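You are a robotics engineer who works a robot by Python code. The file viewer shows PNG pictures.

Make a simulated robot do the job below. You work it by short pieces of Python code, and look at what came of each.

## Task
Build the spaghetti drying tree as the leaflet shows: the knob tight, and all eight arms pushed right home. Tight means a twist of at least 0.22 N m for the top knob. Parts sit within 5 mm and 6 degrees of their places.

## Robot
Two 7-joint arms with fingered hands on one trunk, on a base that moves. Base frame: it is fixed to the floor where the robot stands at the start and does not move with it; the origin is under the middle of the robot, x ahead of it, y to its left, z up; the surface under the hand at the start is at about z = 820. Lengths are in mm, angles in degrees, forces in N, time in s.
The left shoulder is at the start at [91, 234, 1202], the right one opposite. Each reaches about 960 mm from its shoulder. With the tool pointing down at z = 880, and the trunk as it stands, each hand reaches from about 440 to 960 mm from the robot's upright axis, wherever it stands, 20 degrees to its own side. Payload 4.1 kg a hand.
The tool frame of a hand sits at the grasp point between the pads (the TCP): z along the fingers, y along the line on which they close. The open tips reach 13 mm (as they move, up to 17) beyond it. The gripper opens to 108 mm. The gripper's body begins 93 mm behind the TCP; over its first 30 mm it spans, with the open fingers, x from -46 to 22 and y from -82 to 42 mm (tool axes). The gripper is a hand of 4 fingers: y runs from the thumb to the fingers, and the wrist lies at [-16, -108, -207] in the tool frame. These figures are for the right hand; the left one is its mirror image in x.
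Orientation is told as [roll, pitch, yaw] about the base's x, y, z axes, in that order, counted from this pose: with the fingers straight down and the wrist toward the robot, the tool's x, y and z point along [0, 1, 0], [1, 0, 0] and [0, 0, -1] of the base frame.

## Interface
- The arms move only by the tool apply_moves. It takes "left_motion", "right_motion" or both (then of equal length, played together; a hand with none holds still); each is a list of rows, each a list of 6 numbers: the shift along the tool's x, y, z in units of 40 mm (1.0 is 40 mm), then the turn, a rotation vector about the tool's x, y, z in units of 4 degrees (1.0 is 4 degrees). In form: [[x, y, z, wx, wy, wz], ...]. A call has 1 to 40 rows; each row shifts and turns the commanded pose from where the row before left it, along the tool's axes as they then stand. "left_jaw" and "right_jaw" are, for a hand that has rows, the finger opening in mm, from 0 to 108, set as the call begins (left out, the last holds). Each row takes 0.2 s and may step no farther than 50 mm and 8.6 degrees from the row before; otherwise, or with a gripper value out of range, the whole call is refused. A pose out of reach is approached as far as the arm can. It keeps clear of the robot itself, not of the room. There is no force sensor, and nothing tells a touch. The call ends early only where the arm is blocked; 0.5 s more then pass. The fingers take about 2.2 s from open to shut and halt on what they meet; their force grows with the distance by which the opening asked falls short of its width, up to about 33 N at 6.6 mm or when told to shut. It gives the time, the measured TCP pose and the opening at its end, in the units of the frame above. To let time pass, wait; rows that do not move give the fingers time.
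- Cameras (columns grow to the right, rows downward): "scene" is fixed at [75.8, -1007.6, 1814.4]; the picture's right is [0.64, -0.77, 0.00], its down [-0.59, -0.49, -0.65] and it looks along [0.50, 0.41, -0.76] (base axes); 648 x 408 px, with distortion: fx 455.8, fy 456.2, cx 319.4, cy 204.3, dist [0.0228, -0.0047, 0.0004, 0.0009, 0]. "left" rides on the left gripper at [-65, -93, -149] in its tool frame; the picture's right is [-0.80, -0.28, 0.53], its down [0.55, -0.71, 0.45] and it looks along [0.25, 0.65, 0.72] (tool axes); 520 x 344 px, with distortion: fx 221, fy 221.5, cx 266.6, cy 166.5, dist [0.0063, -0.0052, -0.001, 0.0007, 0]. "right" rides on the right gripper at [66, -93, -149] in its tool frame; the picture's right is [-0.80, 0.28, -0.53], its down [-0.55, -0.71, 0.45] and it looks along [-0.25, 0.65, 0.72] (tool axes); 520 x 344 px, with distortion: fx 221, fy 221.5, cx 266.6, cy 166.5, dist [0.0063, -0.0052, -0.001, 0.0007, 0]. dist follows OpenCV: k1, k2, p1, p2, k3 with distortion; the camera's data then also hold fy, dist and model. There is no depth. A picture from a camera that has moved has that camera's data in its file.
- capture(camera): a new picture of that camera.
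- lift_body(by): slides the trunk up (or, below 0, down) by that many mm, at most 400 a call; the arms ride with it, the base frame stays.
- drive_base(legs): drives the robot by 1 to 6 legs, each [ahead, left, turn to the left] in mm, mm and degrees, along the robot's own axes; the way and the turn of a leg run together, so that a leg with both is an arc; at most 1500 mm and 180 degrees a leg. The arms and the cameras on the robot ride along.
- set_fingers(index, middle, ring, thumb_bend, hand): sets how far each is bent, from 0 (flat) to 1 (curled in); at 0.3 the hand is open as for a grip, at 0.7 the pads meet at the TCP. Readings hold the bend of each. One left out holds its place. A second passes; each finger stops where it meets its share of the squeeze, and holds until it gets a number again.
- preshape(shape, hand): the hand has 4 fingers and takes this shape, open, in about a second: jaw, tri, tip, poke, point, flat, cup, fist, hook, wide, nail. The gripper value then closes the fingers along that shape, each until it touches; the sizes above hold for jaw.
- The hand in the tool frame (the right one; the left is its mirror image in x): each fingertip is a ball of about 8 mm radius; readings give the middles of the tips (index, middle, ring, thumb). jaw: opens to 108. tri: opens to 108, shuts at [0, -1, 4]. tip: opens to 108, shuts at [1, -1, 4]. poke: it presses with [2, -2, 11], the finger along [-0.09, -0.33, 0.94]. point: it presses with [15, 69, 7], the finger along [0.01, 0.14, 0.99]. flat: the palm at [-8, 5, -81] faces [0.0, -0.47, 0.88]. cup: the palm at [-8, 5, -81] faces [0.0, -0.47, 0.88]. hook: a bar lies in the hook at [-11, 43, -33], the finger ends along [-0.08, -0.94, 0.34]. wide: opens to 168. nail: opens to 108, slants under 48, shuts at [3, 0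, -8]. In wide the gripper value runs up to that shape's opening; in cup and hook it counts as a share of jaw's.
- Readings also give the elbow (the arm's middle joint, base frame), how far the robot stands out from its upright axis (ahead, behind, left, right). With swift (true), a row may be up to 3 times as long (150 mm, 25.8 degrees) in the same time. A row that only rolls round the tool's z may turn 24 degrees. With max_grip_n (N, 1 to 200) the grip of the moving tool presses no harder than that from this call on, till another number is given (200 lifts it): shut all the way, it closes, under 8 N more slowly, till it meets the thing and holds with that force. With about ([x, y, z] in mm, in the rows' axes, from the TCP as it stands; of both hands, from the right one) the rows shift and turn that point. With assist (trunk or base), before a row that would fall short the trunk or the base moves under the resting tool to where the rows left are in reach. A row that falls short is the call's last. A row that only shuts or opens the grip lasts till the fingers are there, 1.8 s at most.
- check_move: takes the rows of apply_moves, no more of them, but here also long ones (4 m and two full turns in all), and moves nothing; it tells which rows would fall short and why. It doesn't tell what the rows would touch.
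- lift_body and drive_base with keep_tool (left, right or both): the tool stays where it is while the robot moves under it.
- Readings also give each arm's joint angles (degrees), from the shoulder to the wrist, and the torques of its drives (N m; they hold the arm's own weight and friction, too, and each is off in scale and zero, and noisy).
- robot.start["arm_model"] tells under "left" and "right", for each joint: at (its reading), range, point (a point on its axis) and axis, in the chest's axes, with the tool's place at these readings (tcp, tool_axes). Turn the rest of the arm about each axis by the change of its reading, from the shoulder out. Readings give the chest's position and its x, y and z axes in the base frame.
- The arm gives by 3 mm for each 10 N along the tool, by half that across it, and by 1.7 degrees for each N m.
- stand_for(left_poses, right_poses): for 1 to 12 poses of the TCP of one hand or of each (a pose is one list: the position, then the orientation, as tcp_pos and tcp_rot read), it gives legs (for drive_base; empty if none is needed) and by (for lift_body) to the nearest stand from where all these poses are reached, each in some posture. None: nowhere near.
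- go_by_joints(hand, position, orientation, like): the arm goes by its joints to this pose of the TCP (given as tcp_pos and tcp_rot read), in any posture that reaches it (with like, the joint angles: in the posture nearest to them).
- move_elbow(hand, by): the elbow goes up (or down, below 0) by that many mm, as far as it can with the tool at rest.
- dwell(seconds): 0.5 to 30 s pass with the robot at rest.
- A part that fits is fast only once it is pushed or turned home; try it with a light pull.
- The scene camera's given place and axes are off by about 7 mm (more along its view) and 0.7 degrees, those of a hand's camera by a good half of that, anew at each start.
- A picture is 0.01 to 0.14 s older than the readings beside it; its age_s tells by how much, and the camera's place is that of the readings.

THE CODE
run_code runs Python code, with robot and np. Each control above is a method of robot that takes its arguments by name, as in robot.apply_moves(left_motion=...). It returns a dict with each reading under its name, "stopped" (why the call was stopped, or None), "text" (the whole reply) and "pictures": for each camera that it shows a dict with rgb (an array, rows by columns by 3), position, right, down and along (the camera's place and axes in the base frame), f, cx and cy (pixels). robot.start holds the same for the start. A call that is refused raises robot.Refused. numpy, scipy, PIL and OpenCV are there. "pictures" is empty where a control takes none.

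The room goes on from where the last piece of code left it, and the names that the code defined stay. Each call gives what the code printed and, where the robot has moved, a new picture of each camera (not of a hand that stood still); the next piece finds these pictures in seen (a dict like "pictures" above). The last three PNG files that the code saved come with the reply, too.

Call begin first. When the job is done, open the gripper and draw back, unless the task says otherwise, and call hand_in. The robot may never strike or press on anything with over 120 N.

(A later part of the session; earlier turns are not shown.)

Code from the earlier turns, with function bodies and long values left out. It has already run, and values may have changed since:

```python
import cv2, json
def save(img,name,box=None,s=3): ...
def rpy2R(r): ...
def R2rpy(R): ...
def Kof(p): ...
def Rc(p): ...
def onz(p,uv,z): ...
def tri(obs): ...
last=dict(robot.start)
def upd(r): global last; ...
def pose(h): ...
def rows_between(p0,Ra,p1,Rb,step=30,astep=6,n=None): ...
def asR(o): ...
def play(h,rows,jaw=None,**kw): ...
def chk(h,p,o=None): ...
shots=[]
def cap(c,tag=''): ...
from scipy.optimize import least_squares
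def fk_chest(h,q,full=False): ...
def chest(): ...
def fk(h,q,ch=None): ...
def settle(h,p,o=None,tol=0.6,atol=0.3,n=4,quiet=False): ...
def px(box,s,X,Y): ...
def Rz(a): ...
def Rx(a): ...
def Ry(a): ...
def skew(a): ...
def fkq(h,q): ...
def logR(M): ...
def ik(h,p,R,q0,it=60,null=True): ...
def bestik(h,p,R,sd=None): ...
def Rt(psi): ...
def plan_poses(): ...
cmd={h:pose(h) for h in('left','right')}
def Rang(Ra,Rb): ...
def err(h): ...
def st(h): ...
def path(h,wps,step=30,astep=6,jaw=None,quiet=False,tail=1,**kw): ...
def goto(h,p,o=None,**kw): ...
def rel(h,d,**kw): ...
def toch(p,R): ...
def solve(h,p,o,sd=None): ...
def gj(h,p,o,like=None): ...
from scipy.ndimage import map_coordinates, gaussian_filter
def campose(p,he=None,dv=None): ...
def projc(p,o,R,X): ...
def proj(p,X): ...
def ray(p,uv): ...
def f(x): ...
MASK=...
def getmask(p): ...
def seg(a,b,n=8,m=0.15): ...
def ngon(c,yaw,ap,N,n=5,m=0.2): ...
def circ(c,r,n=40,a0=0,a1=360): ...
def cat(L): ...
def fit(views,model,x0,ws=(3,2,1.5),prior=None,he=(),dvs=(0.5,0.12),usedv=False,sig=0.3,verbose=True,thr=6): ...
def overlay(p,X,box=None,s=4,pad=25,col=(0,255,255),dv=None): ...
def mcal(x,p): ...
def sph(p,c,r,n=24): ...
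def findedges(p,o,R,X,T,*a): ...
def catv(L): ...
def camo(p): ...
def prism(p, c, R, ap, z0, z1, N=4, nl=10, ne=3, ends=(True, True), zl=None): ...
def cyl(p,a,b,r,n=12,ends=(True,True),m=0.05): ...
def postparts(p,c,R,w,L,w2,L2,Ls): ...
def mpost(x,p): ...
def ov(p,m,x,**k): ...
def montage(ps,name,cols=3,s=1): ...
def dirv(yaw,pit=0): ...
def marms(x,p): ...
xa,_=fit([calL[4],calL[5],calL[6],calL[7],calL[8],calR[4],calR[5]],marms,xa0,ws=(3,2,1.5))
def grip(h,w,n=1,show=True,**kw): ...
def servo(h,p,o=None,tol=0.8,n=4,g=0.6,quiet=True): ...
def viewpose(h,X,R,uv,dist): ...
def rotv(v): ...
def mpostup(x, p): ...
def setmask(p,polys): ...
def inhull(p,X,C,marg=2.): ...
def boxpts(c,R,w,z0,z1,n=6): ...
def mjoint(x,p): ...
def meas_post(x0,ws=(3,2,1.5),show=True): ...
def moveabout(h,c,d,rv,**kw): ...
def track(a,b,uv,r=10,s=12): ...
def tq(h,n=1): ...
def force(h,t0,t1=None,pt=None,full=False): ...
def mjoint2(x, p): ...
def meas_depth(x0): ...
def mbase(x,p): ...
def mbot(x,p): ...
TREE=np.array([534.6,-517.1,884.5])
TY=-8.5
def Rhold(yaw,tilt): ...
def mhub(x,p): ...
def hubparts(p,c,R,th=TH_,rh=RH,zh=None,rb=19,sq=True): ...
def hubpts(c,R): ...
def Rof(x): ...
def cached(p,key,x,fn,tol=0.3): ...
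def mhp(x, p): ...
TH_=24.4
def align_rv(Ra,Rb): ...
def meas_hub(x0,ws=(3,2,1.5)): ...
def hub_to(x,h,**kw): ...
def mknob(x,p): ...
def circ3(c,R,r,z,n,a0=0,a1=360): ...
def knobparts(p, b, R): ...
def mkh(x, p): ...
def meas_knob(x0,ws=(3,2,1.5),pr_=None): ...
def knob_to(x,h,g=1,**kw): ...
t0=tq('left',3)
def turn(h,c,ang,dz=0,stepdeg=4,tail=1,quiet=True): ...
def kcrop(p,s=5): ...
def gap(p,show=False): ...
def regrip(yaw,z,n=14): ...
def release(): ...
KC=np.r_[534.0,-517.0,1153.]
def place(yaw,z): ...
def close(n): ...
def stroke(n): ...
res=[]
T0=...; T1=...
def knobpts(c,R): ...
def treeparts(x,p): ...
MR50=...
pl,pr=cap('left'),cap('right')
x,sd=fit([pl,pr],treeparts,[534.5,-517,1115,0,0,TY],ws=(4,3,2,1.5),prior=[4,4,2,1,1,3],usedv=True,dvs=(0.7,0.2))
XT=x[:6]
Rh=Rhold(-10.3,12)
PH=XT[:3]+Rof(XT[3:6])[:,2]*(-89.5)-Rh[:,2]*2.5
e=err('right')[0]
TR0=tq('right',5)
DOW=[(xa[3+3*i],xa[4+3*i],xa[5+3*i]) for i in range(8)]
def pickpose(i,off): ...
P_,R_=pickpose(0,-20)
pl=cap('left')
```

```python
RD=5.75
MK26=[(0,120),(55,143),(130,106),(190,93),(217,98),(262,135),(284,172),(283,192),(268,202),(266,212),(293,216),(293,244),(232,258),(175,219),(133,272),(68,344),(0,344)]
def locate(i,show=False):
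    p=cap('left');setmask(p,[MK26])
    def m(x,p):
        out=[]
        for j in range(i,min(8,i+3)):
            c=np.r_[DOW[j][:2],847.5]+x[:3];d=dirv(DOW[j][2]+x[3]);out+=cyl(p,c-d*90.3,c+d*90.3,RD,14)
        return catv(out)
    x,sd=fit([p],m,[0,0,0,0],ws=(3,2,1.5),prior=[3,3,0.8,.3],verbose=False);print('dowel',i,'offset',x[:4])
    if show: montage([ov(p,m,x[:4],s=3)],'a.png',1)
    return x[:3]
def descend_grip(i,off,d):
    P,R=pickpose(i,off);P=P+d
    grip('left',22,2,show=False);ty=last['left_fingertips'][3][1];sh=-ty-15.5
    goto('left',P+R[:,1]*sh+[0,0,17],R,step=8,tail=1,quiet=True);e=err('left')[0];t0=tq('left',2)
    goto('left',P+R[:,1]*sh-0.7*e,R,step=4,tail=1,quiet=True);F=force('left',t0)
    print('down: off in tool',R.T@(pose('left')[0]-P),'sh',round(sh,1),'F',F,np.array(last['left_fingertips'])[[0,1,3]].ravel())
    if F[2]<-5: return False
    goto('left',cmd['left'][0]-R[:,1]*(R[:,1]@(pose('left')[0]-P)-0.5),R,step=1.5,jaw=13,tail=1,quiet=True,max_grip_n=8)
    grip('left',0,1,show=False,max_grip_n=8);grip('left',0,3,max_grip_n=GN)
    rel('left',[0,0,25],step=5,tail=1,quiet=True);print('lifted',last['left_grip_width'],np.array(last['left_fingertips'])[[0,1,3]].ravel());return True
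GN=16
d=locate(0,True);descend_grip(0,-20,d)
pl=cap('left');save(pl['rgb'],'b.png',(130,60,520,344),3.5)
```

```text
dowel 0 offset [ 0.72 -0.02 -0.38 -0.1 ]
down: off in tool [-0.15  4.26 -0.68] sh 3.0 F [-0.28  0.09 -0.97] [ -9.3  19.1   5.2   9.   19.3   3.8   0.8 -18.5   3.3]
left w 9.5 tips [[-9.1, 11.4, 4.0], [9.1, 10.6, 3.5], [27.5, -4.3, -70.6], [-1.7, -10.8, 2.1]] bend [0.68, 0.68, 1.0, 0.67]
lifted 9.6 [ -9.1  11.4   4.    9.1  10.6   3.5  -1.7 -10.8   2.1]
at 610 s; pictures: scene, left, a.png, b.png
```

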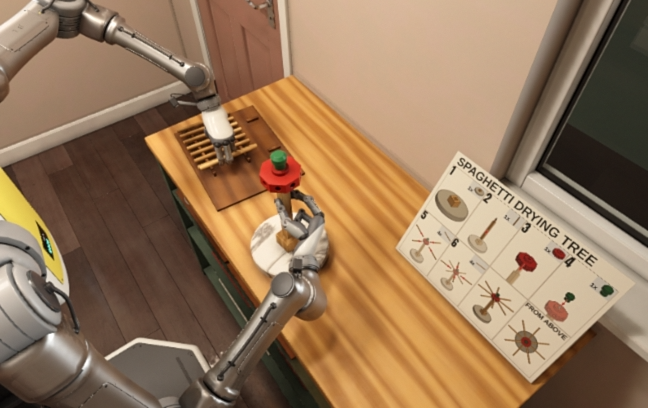

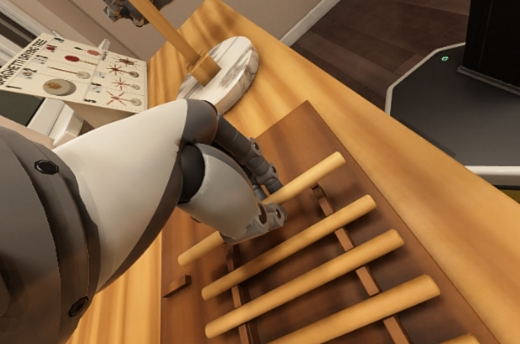

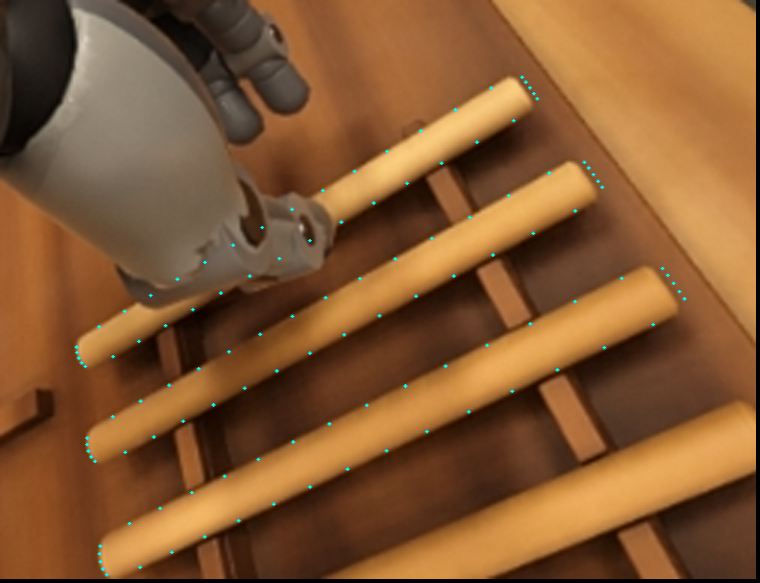

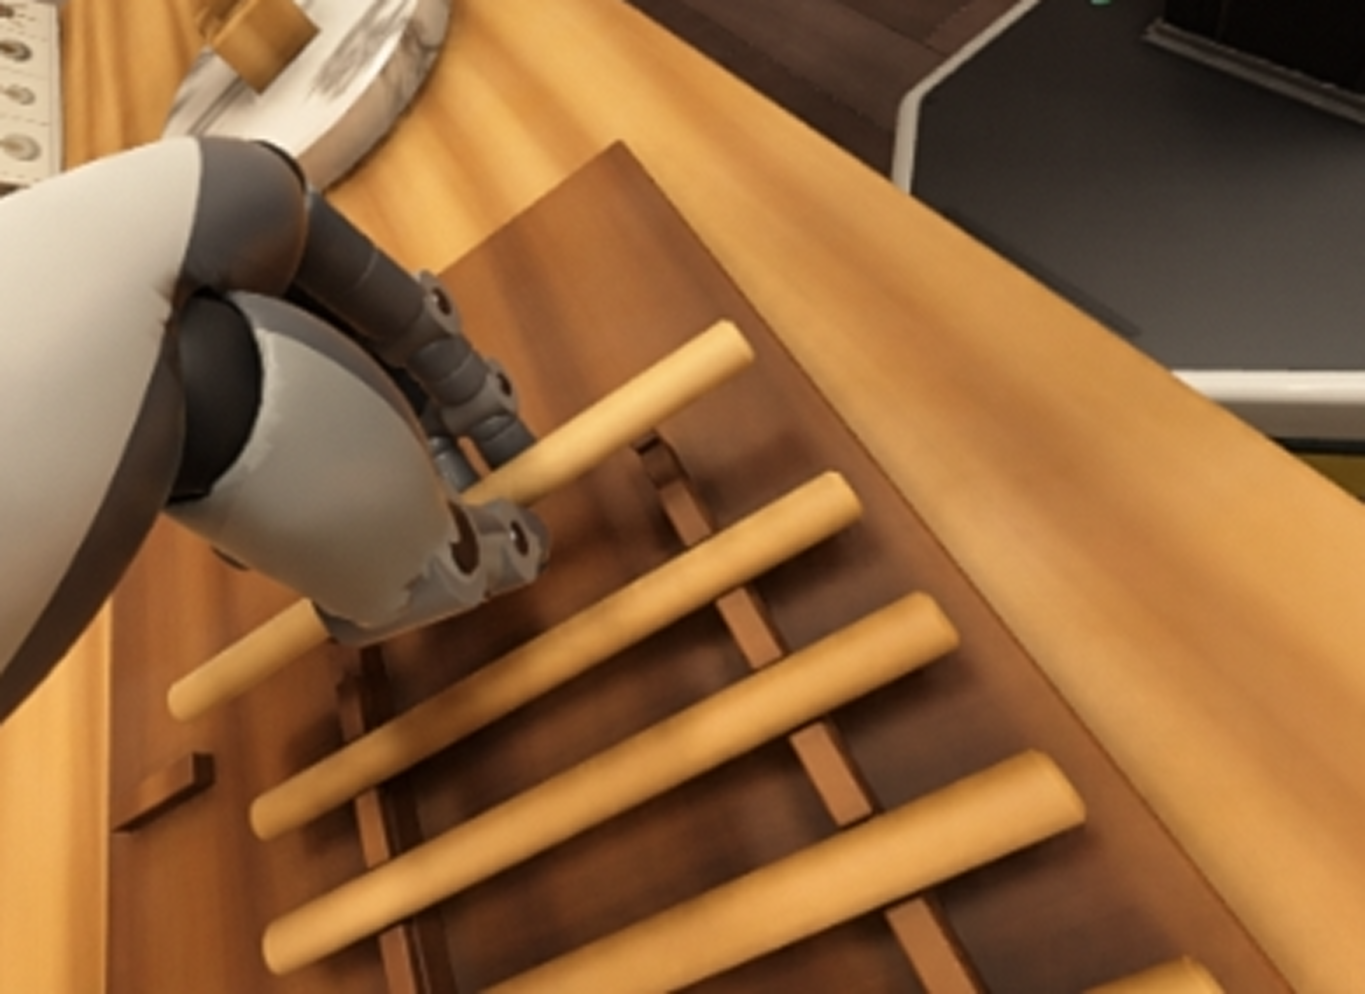

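```python
def holepose(x,k):
    R=Rof(x[3:6]);n=R@dirv(45*k);return x[:3]+42.2*n-12.2*R[:,2],n,R[:,2]
def handfor(k,side,gapmm,Lt=70):
    h,n,up=holepose(XT,k);yaw=XT[5]+45*k-90*side;R=rpy2R([0,0,yaw]);return h+n*(gapmm+Lt)+[0,0,3],R
def dowel_of(x):  # tip xyz, azimuth (outward), pitch
    return np.array(x[:3]),dirv(x[3],x[4])
def cylpts(a,b,r=6.,n=6):
    d=(b-a)/np.linalg.norm(b-a);s=np.cross(d,[0,0,1]);s/=np.linalg.norm(s);u=np.cross(s,d)
    return np.array([a+(b-a)*t+r*(s*np.cos(q)+u*np.sin(q)) for t in np.linspace(0,1,n) for q in np.arange(8)*np.pi/4])
def behind(p,X,a,b,r=6.5,pad=1.5):
    # are the points hidden by the cylinder a-b ?
    o=camo(p);V=X-o;L=np.linalg.norm(V,axis=1);V=V/L[:,None];d=b-a;Ld=np.linalg.norm(d);d=d/Ld;w=o-a
    B=V@d;D=V@w;E=d@w;t=np.clip((E-B*D)/(1-B*B+1e-9),0,Ld);P=a+t[:,None]*d;s=((P-o)*V).sum(1)
    return (np.linalg.norm(o+s[:,None]*V-P,axis=1)<r+pad)&(s<L+3)
def hidden_by_hub(p,X,x):
    o=camo(p);R=Rof(x[3:6]);ol=R.T@(o-x[:3]);Xl=(X-x[:3])@R;t=np.linspace(0,1,160)[None,:,None];Q=ol+(Xl[:,None,:]-ol)*(0.3+0.7*t)
    N=np.array([dirv(45*k) for k in range(8)]);ap=(Q@N.T).max(2);rr=np.hypot(Q[...,0],Q[...,1]);z=Q[...,2]
    return (((ap<43.7)&(z<1.5)&(z>-TH_-1.5))|((rr<19.5)&(z>0)&(z<48))|((np.abs(Q[...,:2]).max(2)<12.5)&(z<0))).any(1)
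def handblobs(h):
    # crude capsules of the fingers of a hand that grips something thin (base frame)
    t,R=pose(h);sx=1 if h=='right' else -1
    L=[([9,11,6],[9,24,-22],11),([-9,11,6],[-9,24,-22],11),([0,-11,6],[-2,-24,-25],12),([9,24,-22],[9,32,-85],13),([-9,24,-22],[-9,32,-85],13),([-2,-24,-25],[-5,-50,-95],17),([-27,-5,-68],[-27,35,-50],13),([-10,20,-95],[-10,-60,-150],42)]
    return [(t+R@(np.array(a)*[sx,1,1]),t+R@(np.array(b)*[sx,1,1]),r) for a,b,r in L]
DONE=[]
def mins(x,p):
    X,T,v=treeparts(x[:6],p);a,d=dowel_of(x[6:]);X2,T2,v2=catv(cyl(p,a,a+d*180,RD,36,m=0.015))
    def occ():
        vh=~behind(p,X,a,a+d*180);vd=~hidden_by_hub(p,X2,x);vv=np.r_[vh,vd];XX=np.vstack([X,X2])
        for k in DONE:
            h,n,_=holepose(x,k);vv&=~behind(p,XX,h,h+n*158)
        if p['cam']!='left':
            for A,B,r in p['blobs']: vv&=~behind(p,XX,A,B,r)
        return vv
    return np.vstack([X,X2]),np.vstack([T,T2]),np.r_[v,v2]&cached(p,'_oin',x,occ)
MRH=[(520,170),(355,101),(323,104),(275,145),(250,180),(252,196),(278,207),(245,218),(241,246),(280,264),(310,272),(370,239),(418,307),(467,344),(520,344)]
MLD=[(0,120),(55,143),(130,106),(190,93),(217,98),(262,135),(286,180),(284,192),(262,203),(290,202),(291,226),(232,249),(175,219),(133,272),(68,344),(0,344)]
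INH={}
def dowel_pred():
    t,R=pose('left');d=R@INH['d'];return np.r_[t+R@INH['tip'],np.degrees(np.arctan2(d[1],d[0])),np.degrees(np.arcsin(d[2]))]
def meas_ins(k,ws=(3,2,1.5),show=True,pd=(2.5,2.5,2.5,2,2),name='a.png'):
    global XT
    pl,pr=cap('left'),cap('right');setmask(pl,[MLD]);setmask(pr,[MRH]);pr['blobs']=handblobs('left')
    x,sd=fit([pl,pr],mins,np.r_[XT,dowel_pred()],ws=ws,prior=[2,2,1,.7,.7,1.5]+list(pd),usedv=True,dvs=(0.8,0.2),verbose=False,thr=5)
    pl['dv']=x[11:17];pr['dv']=x[17:23];x=x[:11];XT=x[:6].copy()
    h,n,up=holepose(x,k);s=np.cross(up,n);a,d=dowel_of(x[6:]);B=np.array([n,s,up])
    t,R=pl['tcp'];D=cv2.Rodrigues(np.radians(pl['dv'][3:]))[0];INH['tip']=(D@R).T@(a-t-pl['dv'][:3]);INH['d']=(D@R).T@d
    e=B@(a-h);ang=np.degrees((B@d)[1:])
    print('hub',x[:6].round(1),'| tip (out,side,up)',e.round(2),'ang',ang.round(1),'| in hand',INH['tip'].round(1),INH['d'].round(3))
    if show:
        ims=[]
        for p in(pl,pr):
            c=proj(p,h+n*10)[0].astype(int);b=(max(0,c[0]-105),max(0,c[1]-90),min(520,c[0]+90),min(344,c[1]+90));ims.append(ov(p,mins,x,box=b,s=4))
        montage(ims,name,2)
    return x,e,ang
def carry(k,side,gapmm=20,via=None):
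    P,R=handfor(k,side,gapmm);h,n,up=holepose(XT,k)
    INH['tip']=np.array([-70.*side,0,2.7]);INH['d']=np.array([1.*side,0,0])
    p0,R0_=cmd['left'];w=[(np.r_[p0[:2],1010],None)]+(via or [])+[(P+n*25+[0,0,25],R),(P,R)]
    path('left',w,step=25,astep=5,tail=2)
carry(2,1,via=[([620,-270,1130],[0,0,-60])])
x,e,ang=meas_ins(2,ws=(5,3,2,1.5))
```

```text
left pos [559.2, -389.1, 1104.3] rot [0.0, 0.1, -11.1] err [-0.2 -0.1  0.1] [ 0.   0.1 -0.2] w 9.1 q [ 107   47 -107  132   55  -72  120] t 617.0
hub [ 532.7 -517.2 1114.3   -0.1   -0.3  -10.8] | tip (out,side,up) [20.86 -1.48  1.66] ang [-0.2 -0.7] | in hand [-68.7  -0.9   0.7] [ 1.   -0.    0.01]
at 617 s; pictures: scene, left, a.png
```

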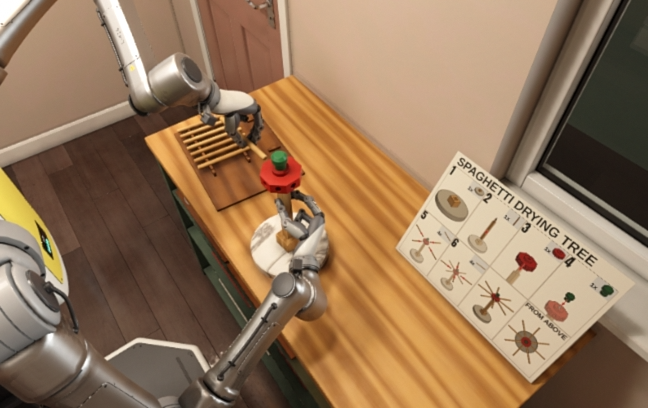

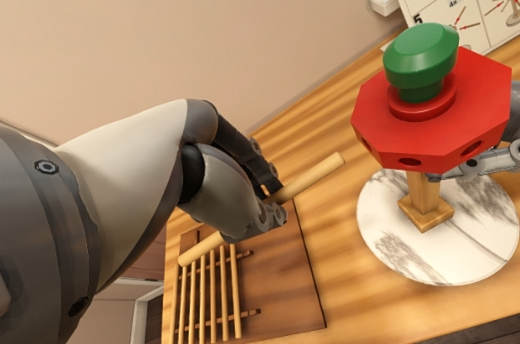

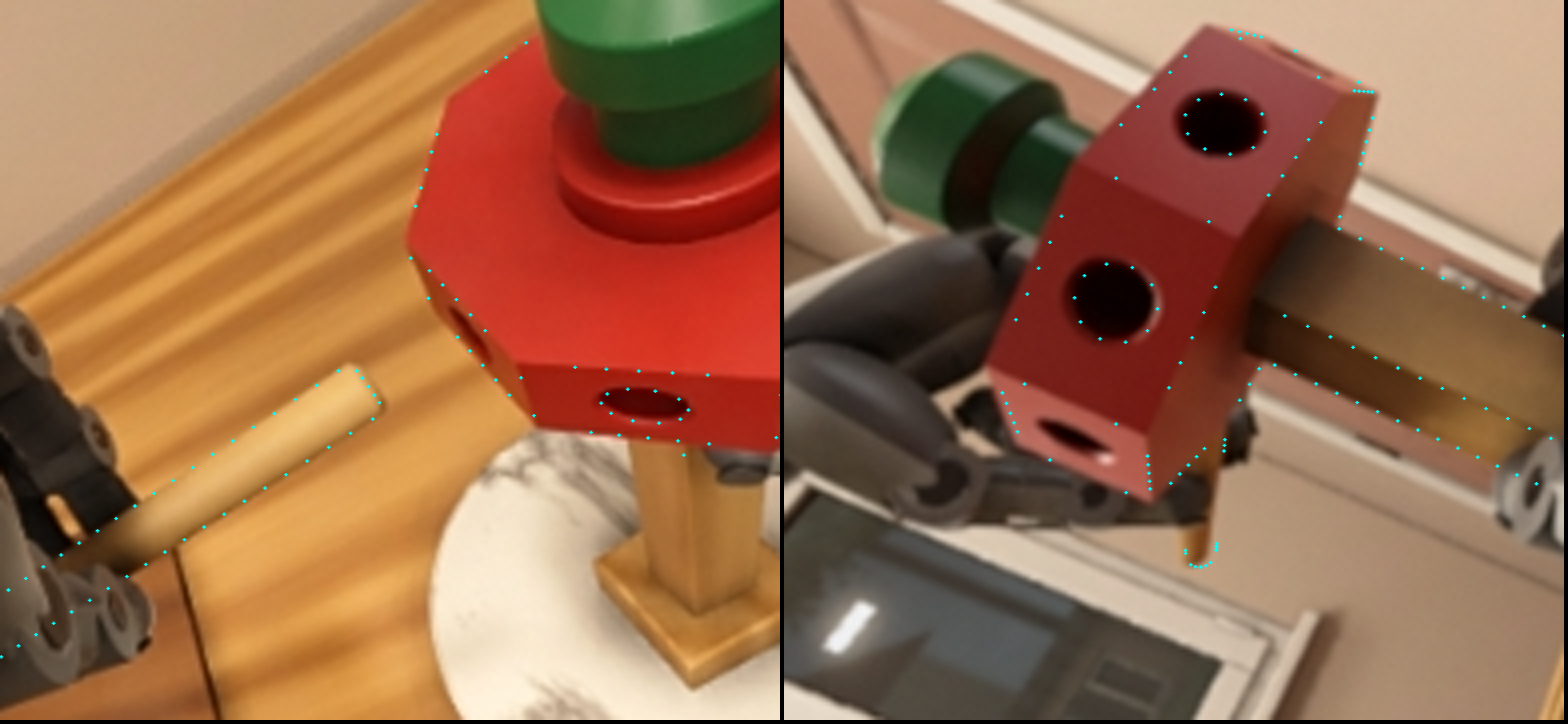

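```python
P_ins,R_ins=cmd['left']
SHOW=(np.array([535,-395,1104.]),rpy2R([0,0,-58]))
path('left',[(P_ins+dirv(79)*25,None),SHOW],step=15,astep=5,tail=2)
LD=180.
def mins(x,p):
    L_,r_=(x[11],x[12]) if len(x)>11 else (LD,RD)
    X,T,v=treeparts(x[:6],p);a,d=dowel_of(x[6:]);X2,T2,v2=catv(cyl(p,a,a+d*L_,r_,36,m=0.015))
    def occ():
        vh=~behind(p,X,a,a+d*180);vd=~hidden_by_hub(p,X2,x);vv=np.r_[vh,vd];XX=np.vstack([X,X2])
        for k in DONE:
            h,n,_=holepose(x,k);vv&=~behind(p,XX,h,h+n*158)
        if p['cam']!='left':
            for A,B,r in p['blobs']: vv&=~behind(p,XX,A,B,r)
        return vv
    return np.vstack([X,X2]),np.vstack([T,T2]),np.r_[v,v2]&cached(p,'_oin',x,occ)
x,e,ang=meas_ins(2,ws=(4,3,2,1.5),show=False)
pl,pr=shots[-2:];dvl,dvr=pl.pop('dv'),pr.pop('dv')
xx,sd=fit([pl,pr],mins,np.r_[x,180,RD],ws=(2,1.5),prior=[2,2,1,.7,.7,1.5,2,2,2,2,2,3,1],usedv=True,dvs=(0.8,0.2),thr=5);pl['dv']=xx[13:19];pr['dv']=xx[19:25]
montage([ov(pl,mins,xx[:13],s=3),ov(pr,mins,xx[:13],s=3)],'a.png',2)
```

```text
left pos [534.4, -395.0, 1103.1] rot [0.0, 0.3, -57.8] err [-0.6  0.  -0.9] [0.3 0.2 0.2] w 9.1 q [ 106   56 -110  132   48  -39   78] t 620.3
hub [ 533.4 -518.2 1114.6    0.    -0.3  -10.8] | tip (out,side,up) [31.91 73.42  1.67] ang [-42.1  -0.6] | in hand [-70.8   0.   -0.4] [1.   0.01 0.01]
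x [ 533.46 -518.72 1114.36   -0.07   -0.36  -10.8   476.96 -429.7  1104.31   31.58   -0.54  178.4     6.11] 
sd [0.56 0.55 0.5  0.15 0.15 0.17 0.6  0.62 0.57 0.17 0.16 0.66 0.05] 
n [128, 131] med px [0.16, 0.17]
at 620 s; pictures: scene, left, a.png
```

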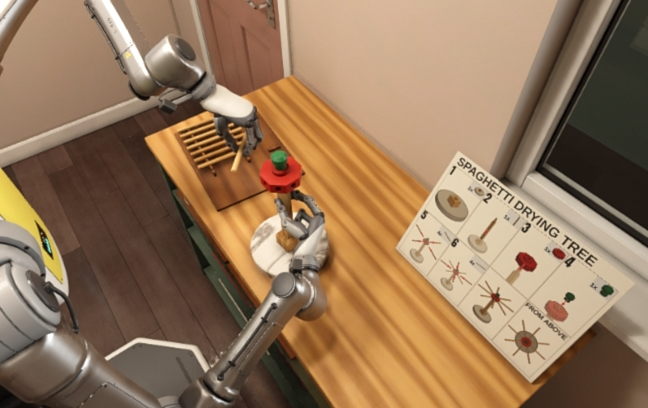

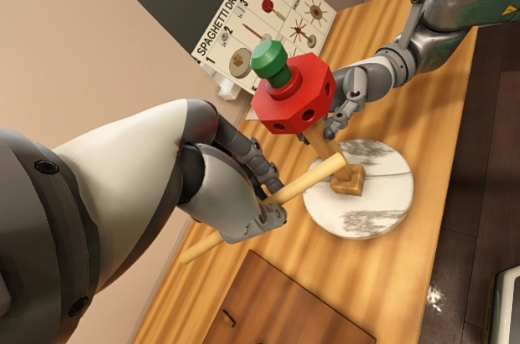

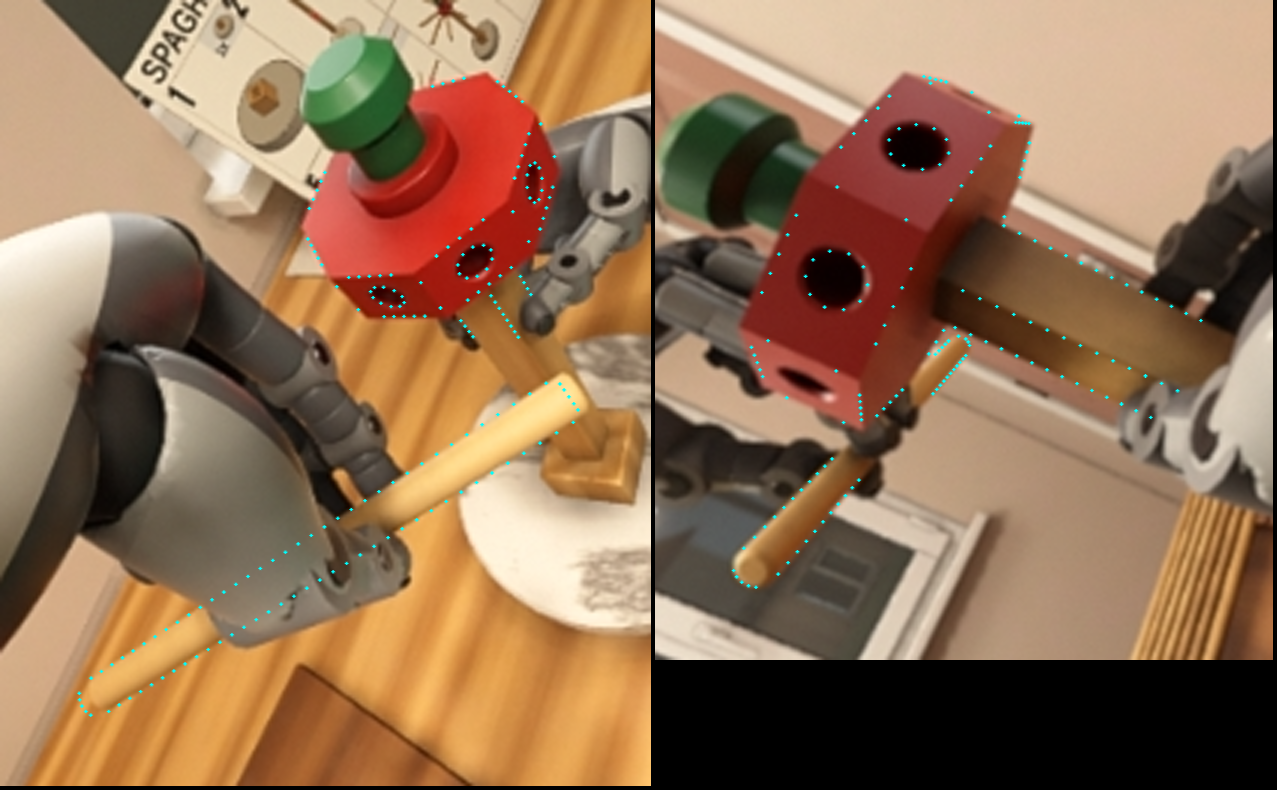

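```python
def fit(views,model,x0,ws=(3,2,1.5),prior=None,usedv=False,dvs=(0.8,0.2),sig=0.3,verbose=True,thr=6):
    x0=np.array(x0,float);n=len(x0);x=np.r_[x0,np.zeros(6*len(views) if usedv else 0)]
    DV=np.concatenate([[p.get('dvs',dvs)[0]]*3+[p.get('dvs',dvs)[1]]*3 for p in views])
    def cp(x,j): return campose(views[j],None,x[n+6*j:][:6] if usedv else views[j].get('dv'))
    mc={}
    def M(x,j):
        key=(j,x[:n].tobytes())
        if key not in mc: mc[key]=model(x[:n],views[j])
        return mc[key]
    for w in ws:
        mc.clear();E=[findedges(p,*cp(x,j),*M(x,j),w,thr) for j,p in enumerate(views)]
        def res(x): return [((projc(p,*cp(x,j),M(x,j)[0][E[j][0]])-E[j][1][E[j][0]])*E[j][2][E[j][0]]).sum(1)/sig for j,p in enumerate(views)]
        def f(x):
            r=np.concatenate(res(x));r=np.sign(r)*np.sqrt(np.log1p(r*r/2)*2);ex=[(x[:n]-x0)/(np.array(prior) if prior is not None else 100)]
            if usedv: ex.append(x[n:]/DV)
            return np.concatenate([r]+ex)
        s=least_squares(f,x,max_nfev=12,x_scale='jac');x=s.x
    rr=res(x);sd=np.sqrt(np.diag(np.linalg.pinv(s.jac.T@s.jac)));fit.q=[(len(r),round(float(np.median(np.abs(r))*sig),2) if len(r) else None) for r in rr]
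    if verbose: print('x',x[:n],'\nsd',sd[:n],fit.q)
    return x,sd
RD=6.0;LD=179.3
def meas_ins(k,ws=(3,2,1.5),show=True,pd=(0.4,0.4,0.4,.25,.25),name='a.png',keep=True):
    global XT
    pl,pr=cap('left'),cap('right');setmask(pl,[MLD]);setmask(pr,[MRH]);pr['blobs']=handblobs('left');pl['dvs']=(.01,.003);pr['dvs']=(1.5,.3)
    x,sd=fit([pl,pr],mins,np.r_[XT,dowel_pred()],ws=ws,prior=[2.5,2.5,2,.7,.7,1.5]+list(pd),usedv=True,verbose=False,thr=5)
    pl['dv']=x[11:17];pr['dv']=x[17:23];x=x[:11];XT=x[:6].copy()
    h,n,up=holepose(x,k);s=np.cross(up,n);a,d=dowel_of(x[6:]);B=np.array([n,s,up])
    t,R=pl['tcp'];tip,dd=R.T@(a-t),R.T@d
    if keep: INH['tip'],INH['d']=tip,dd
    e=B@(a-h);ang=np.degrees((B@d)[1:])
    print('hub',x[:6].round(1),'| tip (out,side,up)',e.round(2),'ang',ang.round(1),'| in hand',tip.round(1),dd.round(3),fit.q)
    if show:
        ims=[]
        for p in(pl,pr):
            c=proj(p,h+n*10)[0].astype(int);b=(max(0,c[0]-105),max(0,c[1]-90),min(520,c[0]+90),min(344,c[1]+90));ims.append(ov(p,mins,x,box=b,s=4))
        montage(ims,name,2)
    return x,e,ang
def tip_to(k,x,out,g=1.,ga=1.,**kw):
    h,n,up=holepose(x,k);a,d=dowel_of(x[6:]);dv_=h+n*out-a;dv_=n*(dv_@n)+g*(dv_-n*(dv_@n))
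    moveabout('left',a,dv_,ga*np.degrees(np.cross(d,n)),quiet=True,**kw)
FREE=(2.5,2.5,2.5,2,2)
x,e,ang=meas_ins(2,ws=(3,2,1.5),pd=FREE,show=False)
path('left',[(P_ins+dirv(79)*20,R_ins),(P_ins,None)],step=15,astep=5,tail=2)
x,e,ang=meas_ins(2,show=False)
tip_to(2,x,8,step=4,tail=2);x,e,ang=meas_ins(2,show=False)
tip_to(2,x,3.5,g=0.7,ga=.6,step=2,tail=2);x,e,ang=meas_ins(2)
```

```text
hub [ 532.9 -519.4 1113.9   -0.1   -0.2  -10.5] | tip (out,side,up) [32.48 73.34  1.98] ang [-42.5  -0.8] | in hand [-70.7  -0.1  -0.3] [1.   0.01 0.01] [(136, 0.21), (131, 0.21)]
left pos [560.3, -388.1, 1104.0] rot [0.2, -0.3, -10.9] err [ 0.9  0.9 -0.2] [ 0.1 -0.3  0. ] w 9.1 q [ 107   47 -107  132   55  -72  120] t 623.6
hub [ 532.9 -519.1 1114.1   -0.3   -0.1  -10.7] | tip (out,side,up) [20.7  -2.16  2.07] ang [-0.8 -0.8] | in hand [-71.   -0.1   0.1] [1.   0.01 0.02] [(94, 0.28), (98, 0.19)]
hub [ 532.6 -518.6 1114.4   -0.3   -0.1  -10. ] | tip (out,side,up) [ 6.32  2.07 -0.97] ang [-0.8  0.5] | in hand [-70.5  -1.7   0.2] [1.   0.02 0.01] [(99, 0.21), (100, 0.15)]
hub [ 532.5 -518.3 1114.1   -0.2   -0.1  -10.7] | tip (out,side,up) [3.76 0.13 0.36] ang [ 0.2 -0.1] | in hand [-69.9  -0.9   0.3] [1.   0.02 0.02] [(97, 0.16), (98, 0.17)]
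at 627 s; pictures: scene, left, a.png
```

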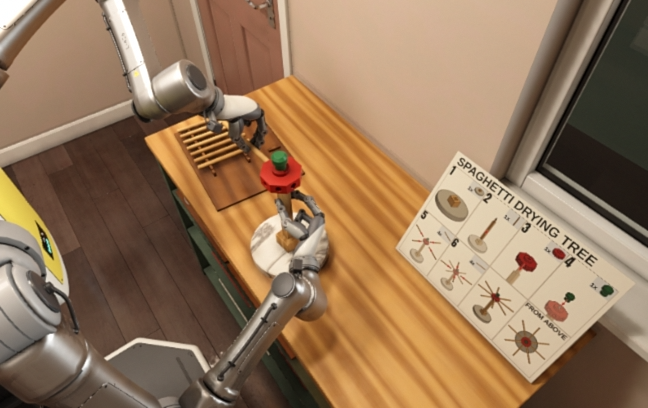

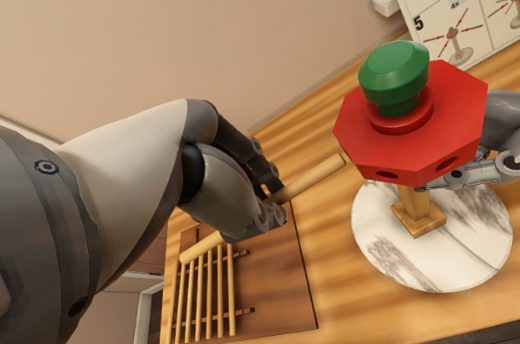

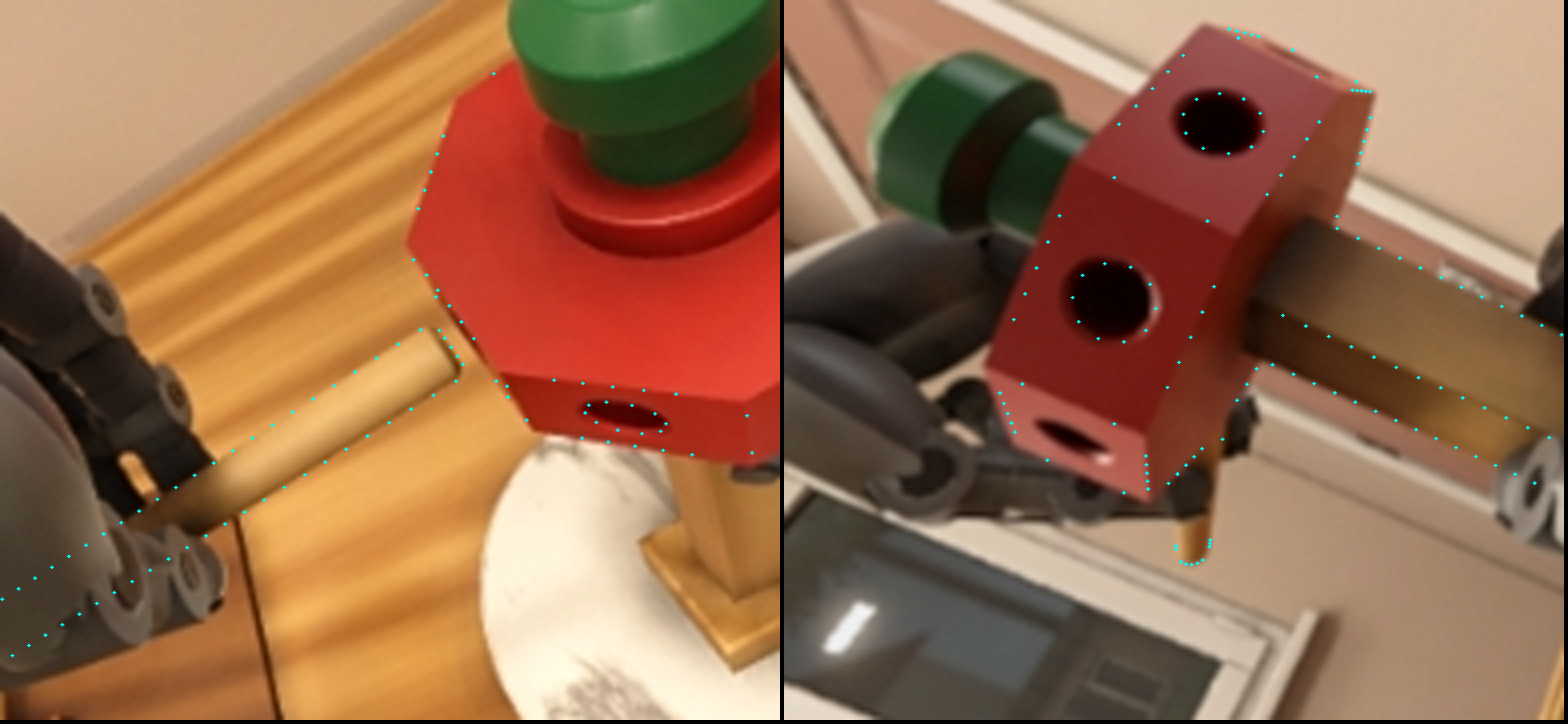

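```python
def hubpx(pr0,pr):
    return track(pr0,pr,(176,141),10,14)[:2]
def feed(k,nsteps,ds,Fmax,t0,ref,refR,start):
    h,n,up=holepose(XT,k);B=np.array([n,np.cross(up,n),up]);out=[]
    for i in range(nsteps):
        rel('left',-n*ds,step=1,tail=1,quiet=True);p=cap('left');F=B@force('left',t0,tq('left',2));FR=B@force('right',TR0,np.array(last['right_joint torques']))
        sl=track(ref,p,ref['endpx'],7,12)
        print('adv %.1f'%((start-pose('left')[0])@n),'cmd %.1f'%((start-cmd['left'][0])@n),'F',F.round(1),'FR',FR.round(1),'slip',sl.round(1),'R',(B@(pose('right')[0]-refR)).round(1))
        if -F[0]>Fmax: break
    return F
def prep_feed():
    global t0,ref,refR,start,TR0
    t0=tq('left',4);TR0=tq('right',4);ref=cap('left');a,d=dowel_of(dowel_pred());ref['endpx']=proj(ref,a+d*177)[0];refR=pose('right')[0];start=pose('left')[0]
prep_feed()
F=feed(2,14,2,8,t0,ref,refR,start)
```

```text
adv 2.0 cmd 1.4 F [0.1 0.7 1.1] FR [0.2 0.2 0. ] slip [-0.4  0.   1. ] R [-0.   0.1  0.1]
adv 4.3 cmd 3.4 F [0.  0.2 0.6] FR [-0.2  1.1 -0.8] slip [-0.9  0.5  0.9] R [ 0.  -0.1  0.3]
adv 6.8 cmd 5.4 F [-0.1 -0.4  0.1] FR [ 0.   0.6 -1.2] slip [-1.6  1.3  0.8] R [ 0.  -0.1  0.3]
adv 8.8 cmd 7.4 F [0.5 0.8 1.6] FR [-0.3  1.  -1.2] slip [-1.9  1.2  0.8] R [0.1 0.  0.3]
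adv 10.2 cmd 9.4 F [-0.  -0.6 -0.3] FR [-0.2  0.8 -1.3] slip [-2.1  1.2  0.8] R [-0.  -0.   0.3]
adv 10.6 cmd 11.4 F [-0.7 -0.7 -0.2] FR [ 0.1  0.6 -1.4] slip [-2.8  1.7  0.8] R [-0.  -0.   0.3]
adv 14.1 cmd 13.4 F [-0.3  0.3  0.9] FR [-0.4  0.9 -1.2] slip [-3.3  1.6  0.8] R [-0.  -0.   0.3]
adv 14.8 cmd 15.4 F [ 0.  -0.4  0.6] FR [-0.3  1.  -1.3] slip [-3.7  2.2  0.8] R [-0.  -0.   0.3]
adv 16.6 cmd 17.4 F [-0.3 -0.8 -0.1] FR [-0.2  1.1 -1.2] slip [-4.2  2.2  0.7] R [ 0.  -0.1  0.3]
adv 20.6 cmd 19.4 F [ 0.1 -0.3  1.2] FR [-0.1  1.9 -1.2] slip [-4.9  3.3  0.8] R [-0.2 -0.1  0.3]
adv 20.8 cmd 21.4 F [ 0.  -1.  -0.1] FR [-0.4  1.3 -1.2] slip [-5.2  3.   0.7] R [ 0.  -0.1  0.3]
adv 22.9 cmd 23.4 F [-0.3 -0.7 -0.4] FR [-0.2  1.  -1.3] slip [0.9 0.1 0.9] R [-0.1 -0.   0.3]
adv 25.7 cmd 25.4 F [0.2 0.8 1.6] FR [ 0.   1.  -1.2] slip [0.4 0.1 0.9] R [-0.1 -0.1  0.3]
adv 26.8 cmd 27.4 F [ 0.4 -0.   0.8] FR [-0.   1.1 -1.2] slip [ 0.1 -0.3  0.9] R [-0.1 -0.1  0.3]
at 642 s; pictures: scene, left
```

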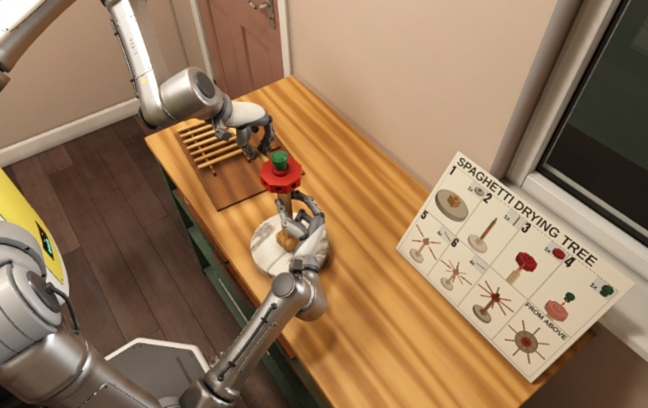

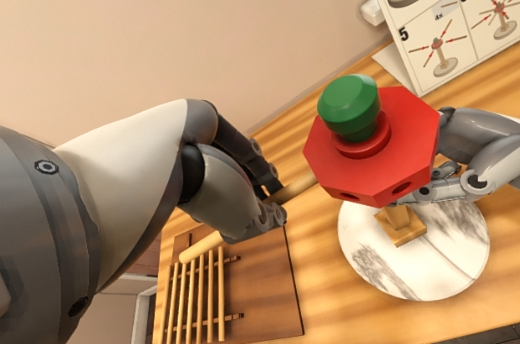

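```python
grip('left',0,2,max_grip_n=24)
F=feed(2,10,1.5,11,t0,ref,refR,start)
x,e,ang=meas_ins(2,pd=(2,2,1,1,1),ws=(3,2,1.5))
```

```text
left w 9.0 tips [[-8.5, 10.1, 4.1], [11.2, 10.6, 2.7], [27.5, -4.3, -70.6], [-0.6, -11.4, 2.9]] bend [0.69, 0.69, 1.0, 0.67]
adv 28.4 cmd 28.9 F [-0.2 -0.1  2.1] FR [ 0.2  1.7 -1.6] slip [-0.3 -0.9  0.9] R [-0.3 -0.2  0.3]
adv 30.8 cmd 30.4 F [-1.2 -0.4  1.1] FR [ 1.8  1.3 -1.9] slip [-0.3 -0.5  0.9] R [-0.4  0.2  0.4]
adv 30.2 cmd 31.9 F [-2.2 -0.9  0.1] FR [ 2.9  1.  -2. ] slip [-0.5 -0.1  0.9] R [-0.9  0.2  0.5]
adv 32.0 cmd 33.4 F [-3.5  0.5  1.3] FR [ 5.2  0.9 -2.4] slip [-0.7 -0.   0.9] R [-1.8 -0.1 -0.1]
adv 34.8 cmd 34.9 F [-6.2 -0.6 -1.8] FR [ 7.3  0.6 -2.4] slip [-0.6  0.3  0.9] R [-2.5  0.1 -0.4]
adv 35.3 cmd 36.4 F [-7.6 -0.3 -2. ] FR [ 8.1  0.2 -2.5] slip [-0.8  0.1  0.9] R [-2.7  0.1 -0.4]
adv 33.9 cmd 37.9 F [-10.    0.   -2.4] FR [ 8.8  0.5 -2.1] slip [-0.9  0.1  0.9] R [-2.9  0.1 -0.4]
adv 34.2 cmd 39.4 F [-13.3  -1.3  -2.7] FR [ 9.9  0.3 -2.3] slip [-0.9 -0.5  0.9] R [-2.9 -0.  -0.3]
hub [ 532.1 -518.9 1113.3    0.1    0.1  -11.7] | tip (out,side,up) [-28.09   0.03   0.23] ang [ 0.7 -0.6] | in hand [-68.1  -3.1   1.3] [1.   0.03 0.03] [(44, 0.18), (36, 0.14)]
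at 652 s; pictures: scene, right, left, a.png
```

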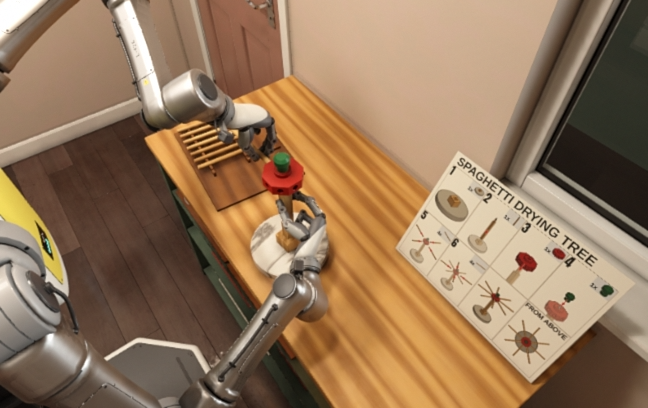

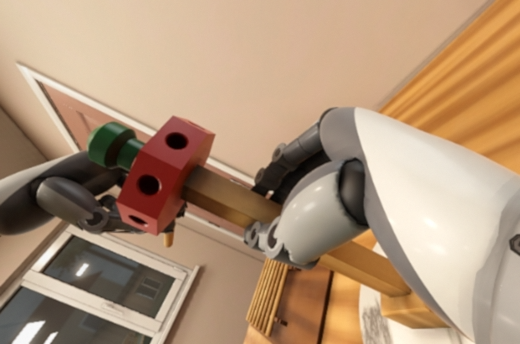

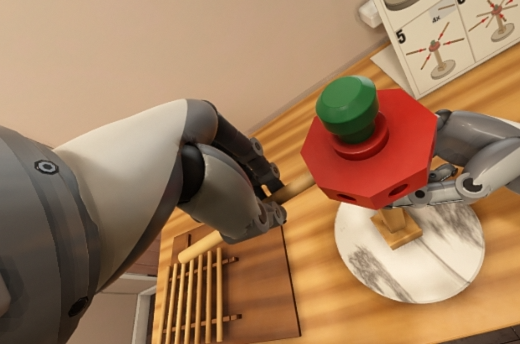

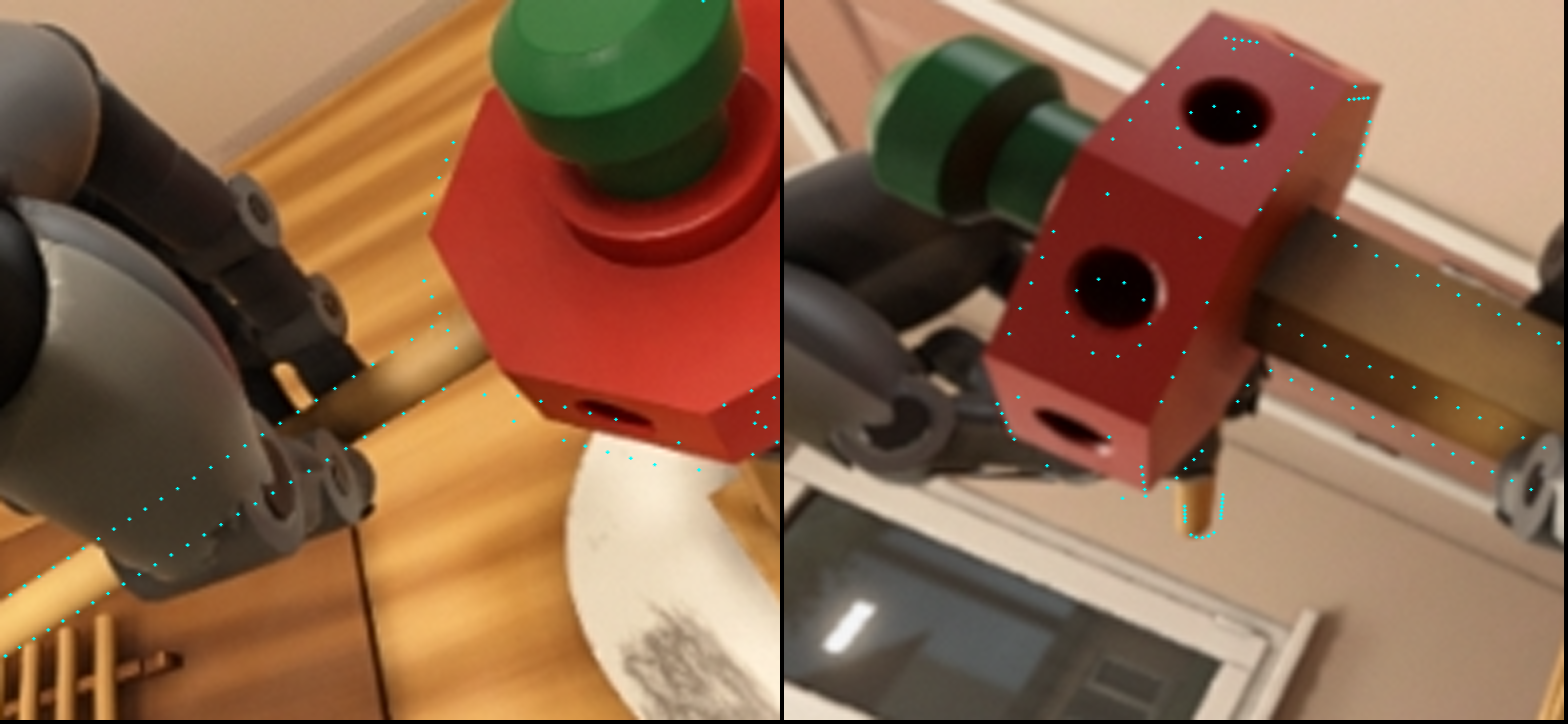

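```python
def redimg(p):
    im=gaussian_filter(p['rgb'].astype(float),(0.6,0.6,0));q=(im[...,1]+4)/(im[...,0]+8);m=np.clip((0.47-q)/0.12,0,1)*(im[...,0]>28)
    return np.repeat((gaussian_filter(m,0.7)*200)[...,None],3,2)
def hubsil(x,p):
    R=Rof(x[3:6]);X,T,v=catv(prism(p,x[:3],R,42.2,-TH_,0,N=8,nl=3,ne=5))
    def occ():
        uv=proj(p,X);h=cv2.convexHull(proj(p,hubpts(x[:3],R)).astype(np.float32));on=np.array([abs(cv2.pointPolygonTest(h,(float(u[0]),float(u[1])),True))<0.6 for u in uv])
        if camo(p)[2]>x[2]: on&=~inhull(p,X,knobpts(x[:3],R),4)
        else: on&=~inhull(p,X,boxpts(x[:3],R,11,-150,-TH_),4)
        return on
    return X,T,v&cached(p,'_osil',x,occ)
def coarse_hub(vs,x0):
    qs=[]
    for p in vs:
        q={k:v for k,v in p.items() if not k.startswith('_') and k!='dv'};q['_f']=redimg(p);qs.append(q)
    x,sd=fit(qs,hubsil,x0,ws=(12,7,4),prior=[8,8,2,1,1,2],sig=1.0,verbose=False,thr=25);return x[:6]
def meas_ins(k,ws=(3,2,1.5),show=True,pd=(0.4,0.4,0.4,.25,.25),name='a.png',keep=True,pics=None):
    global XT
    pl,pr=pics or (cap('left'),cap('right'))
    setmask(pl,[MLD]);setmask(pr,[MRH]);pr['blobs']=handblobs('left');pl['dvs']=(.01,.003);pr['dvs']=(1.5,.3)
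    for p in(pl,pr):
        for kk in('dv','_oin','_otr'): p.pop(kk,None)
    XT=coarse_hub([pl,pr],XT)
    x,sd=fit([pl,pr],mins,np.r_[XT,dowel_pred()],ws=ws,prior=[2.5,2.5,2,1,1,1.5]+list(pd),usedv=True,verbose=False,thr=5)
    pl['dv']=x[11:17];pr['dv']=x[17:23];x=x[:11];XT=x[:6].copy()
    h,n,up=holepose(x,k);s=np.cross(up,n);a,d=dowel_of(x[6:]);B=np.array([n,s,up])
    t,R=pl['tcp'];tip,dd=R.T@(a-t),R.T@d
    if keep: INH['tip'],INH['d']=tip,dd
    e=B@(a-h);ang=np.degrees((B@d)[1:])
    print('hub',x[:6].round(1),'| tip (out,side,up)',e.round(2),'ang',ang.round(1),'| in hand',tip.round(1),dd.round(3),fit.q)
    if show:
        ims=[]
        for p in(pl,pr):
            if p is pl: b=(160,50,480,290);s=3
            else: c=proj(p,h)[0].astype(int);b=(max(0,c[0]-105),max(0,c[1]-120),min(520,c[0]+100),min(344,c[1]+120));s=3
            ims.append(ov(p,mins,x,box=b,s=s))
        montage(ims,name,2)
    return x,e,ang
INH['tip']=np.array([-69.9,-0.5,0.2]);INH['d']=np.array([1,.015,.015]);INH['d']/=np.linalg.norm(INH['d'])
x,e,ang=meas_ins(2,pd=(1.5,1.5,.6,.7,.5))
```

```text
hub [ 531.1 -523.9 1113.4    1.3   -0.4  -10.6] | tip (out,side,up) [-26.64   0.2    0.53] ang [ 0.1 -1.2] | in hand [-71.6  -3.6   0.6] [1.   0.02 0.01] [(80, 0.15), (94, 0.17)]
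at 652 s; pictures: a.png
```

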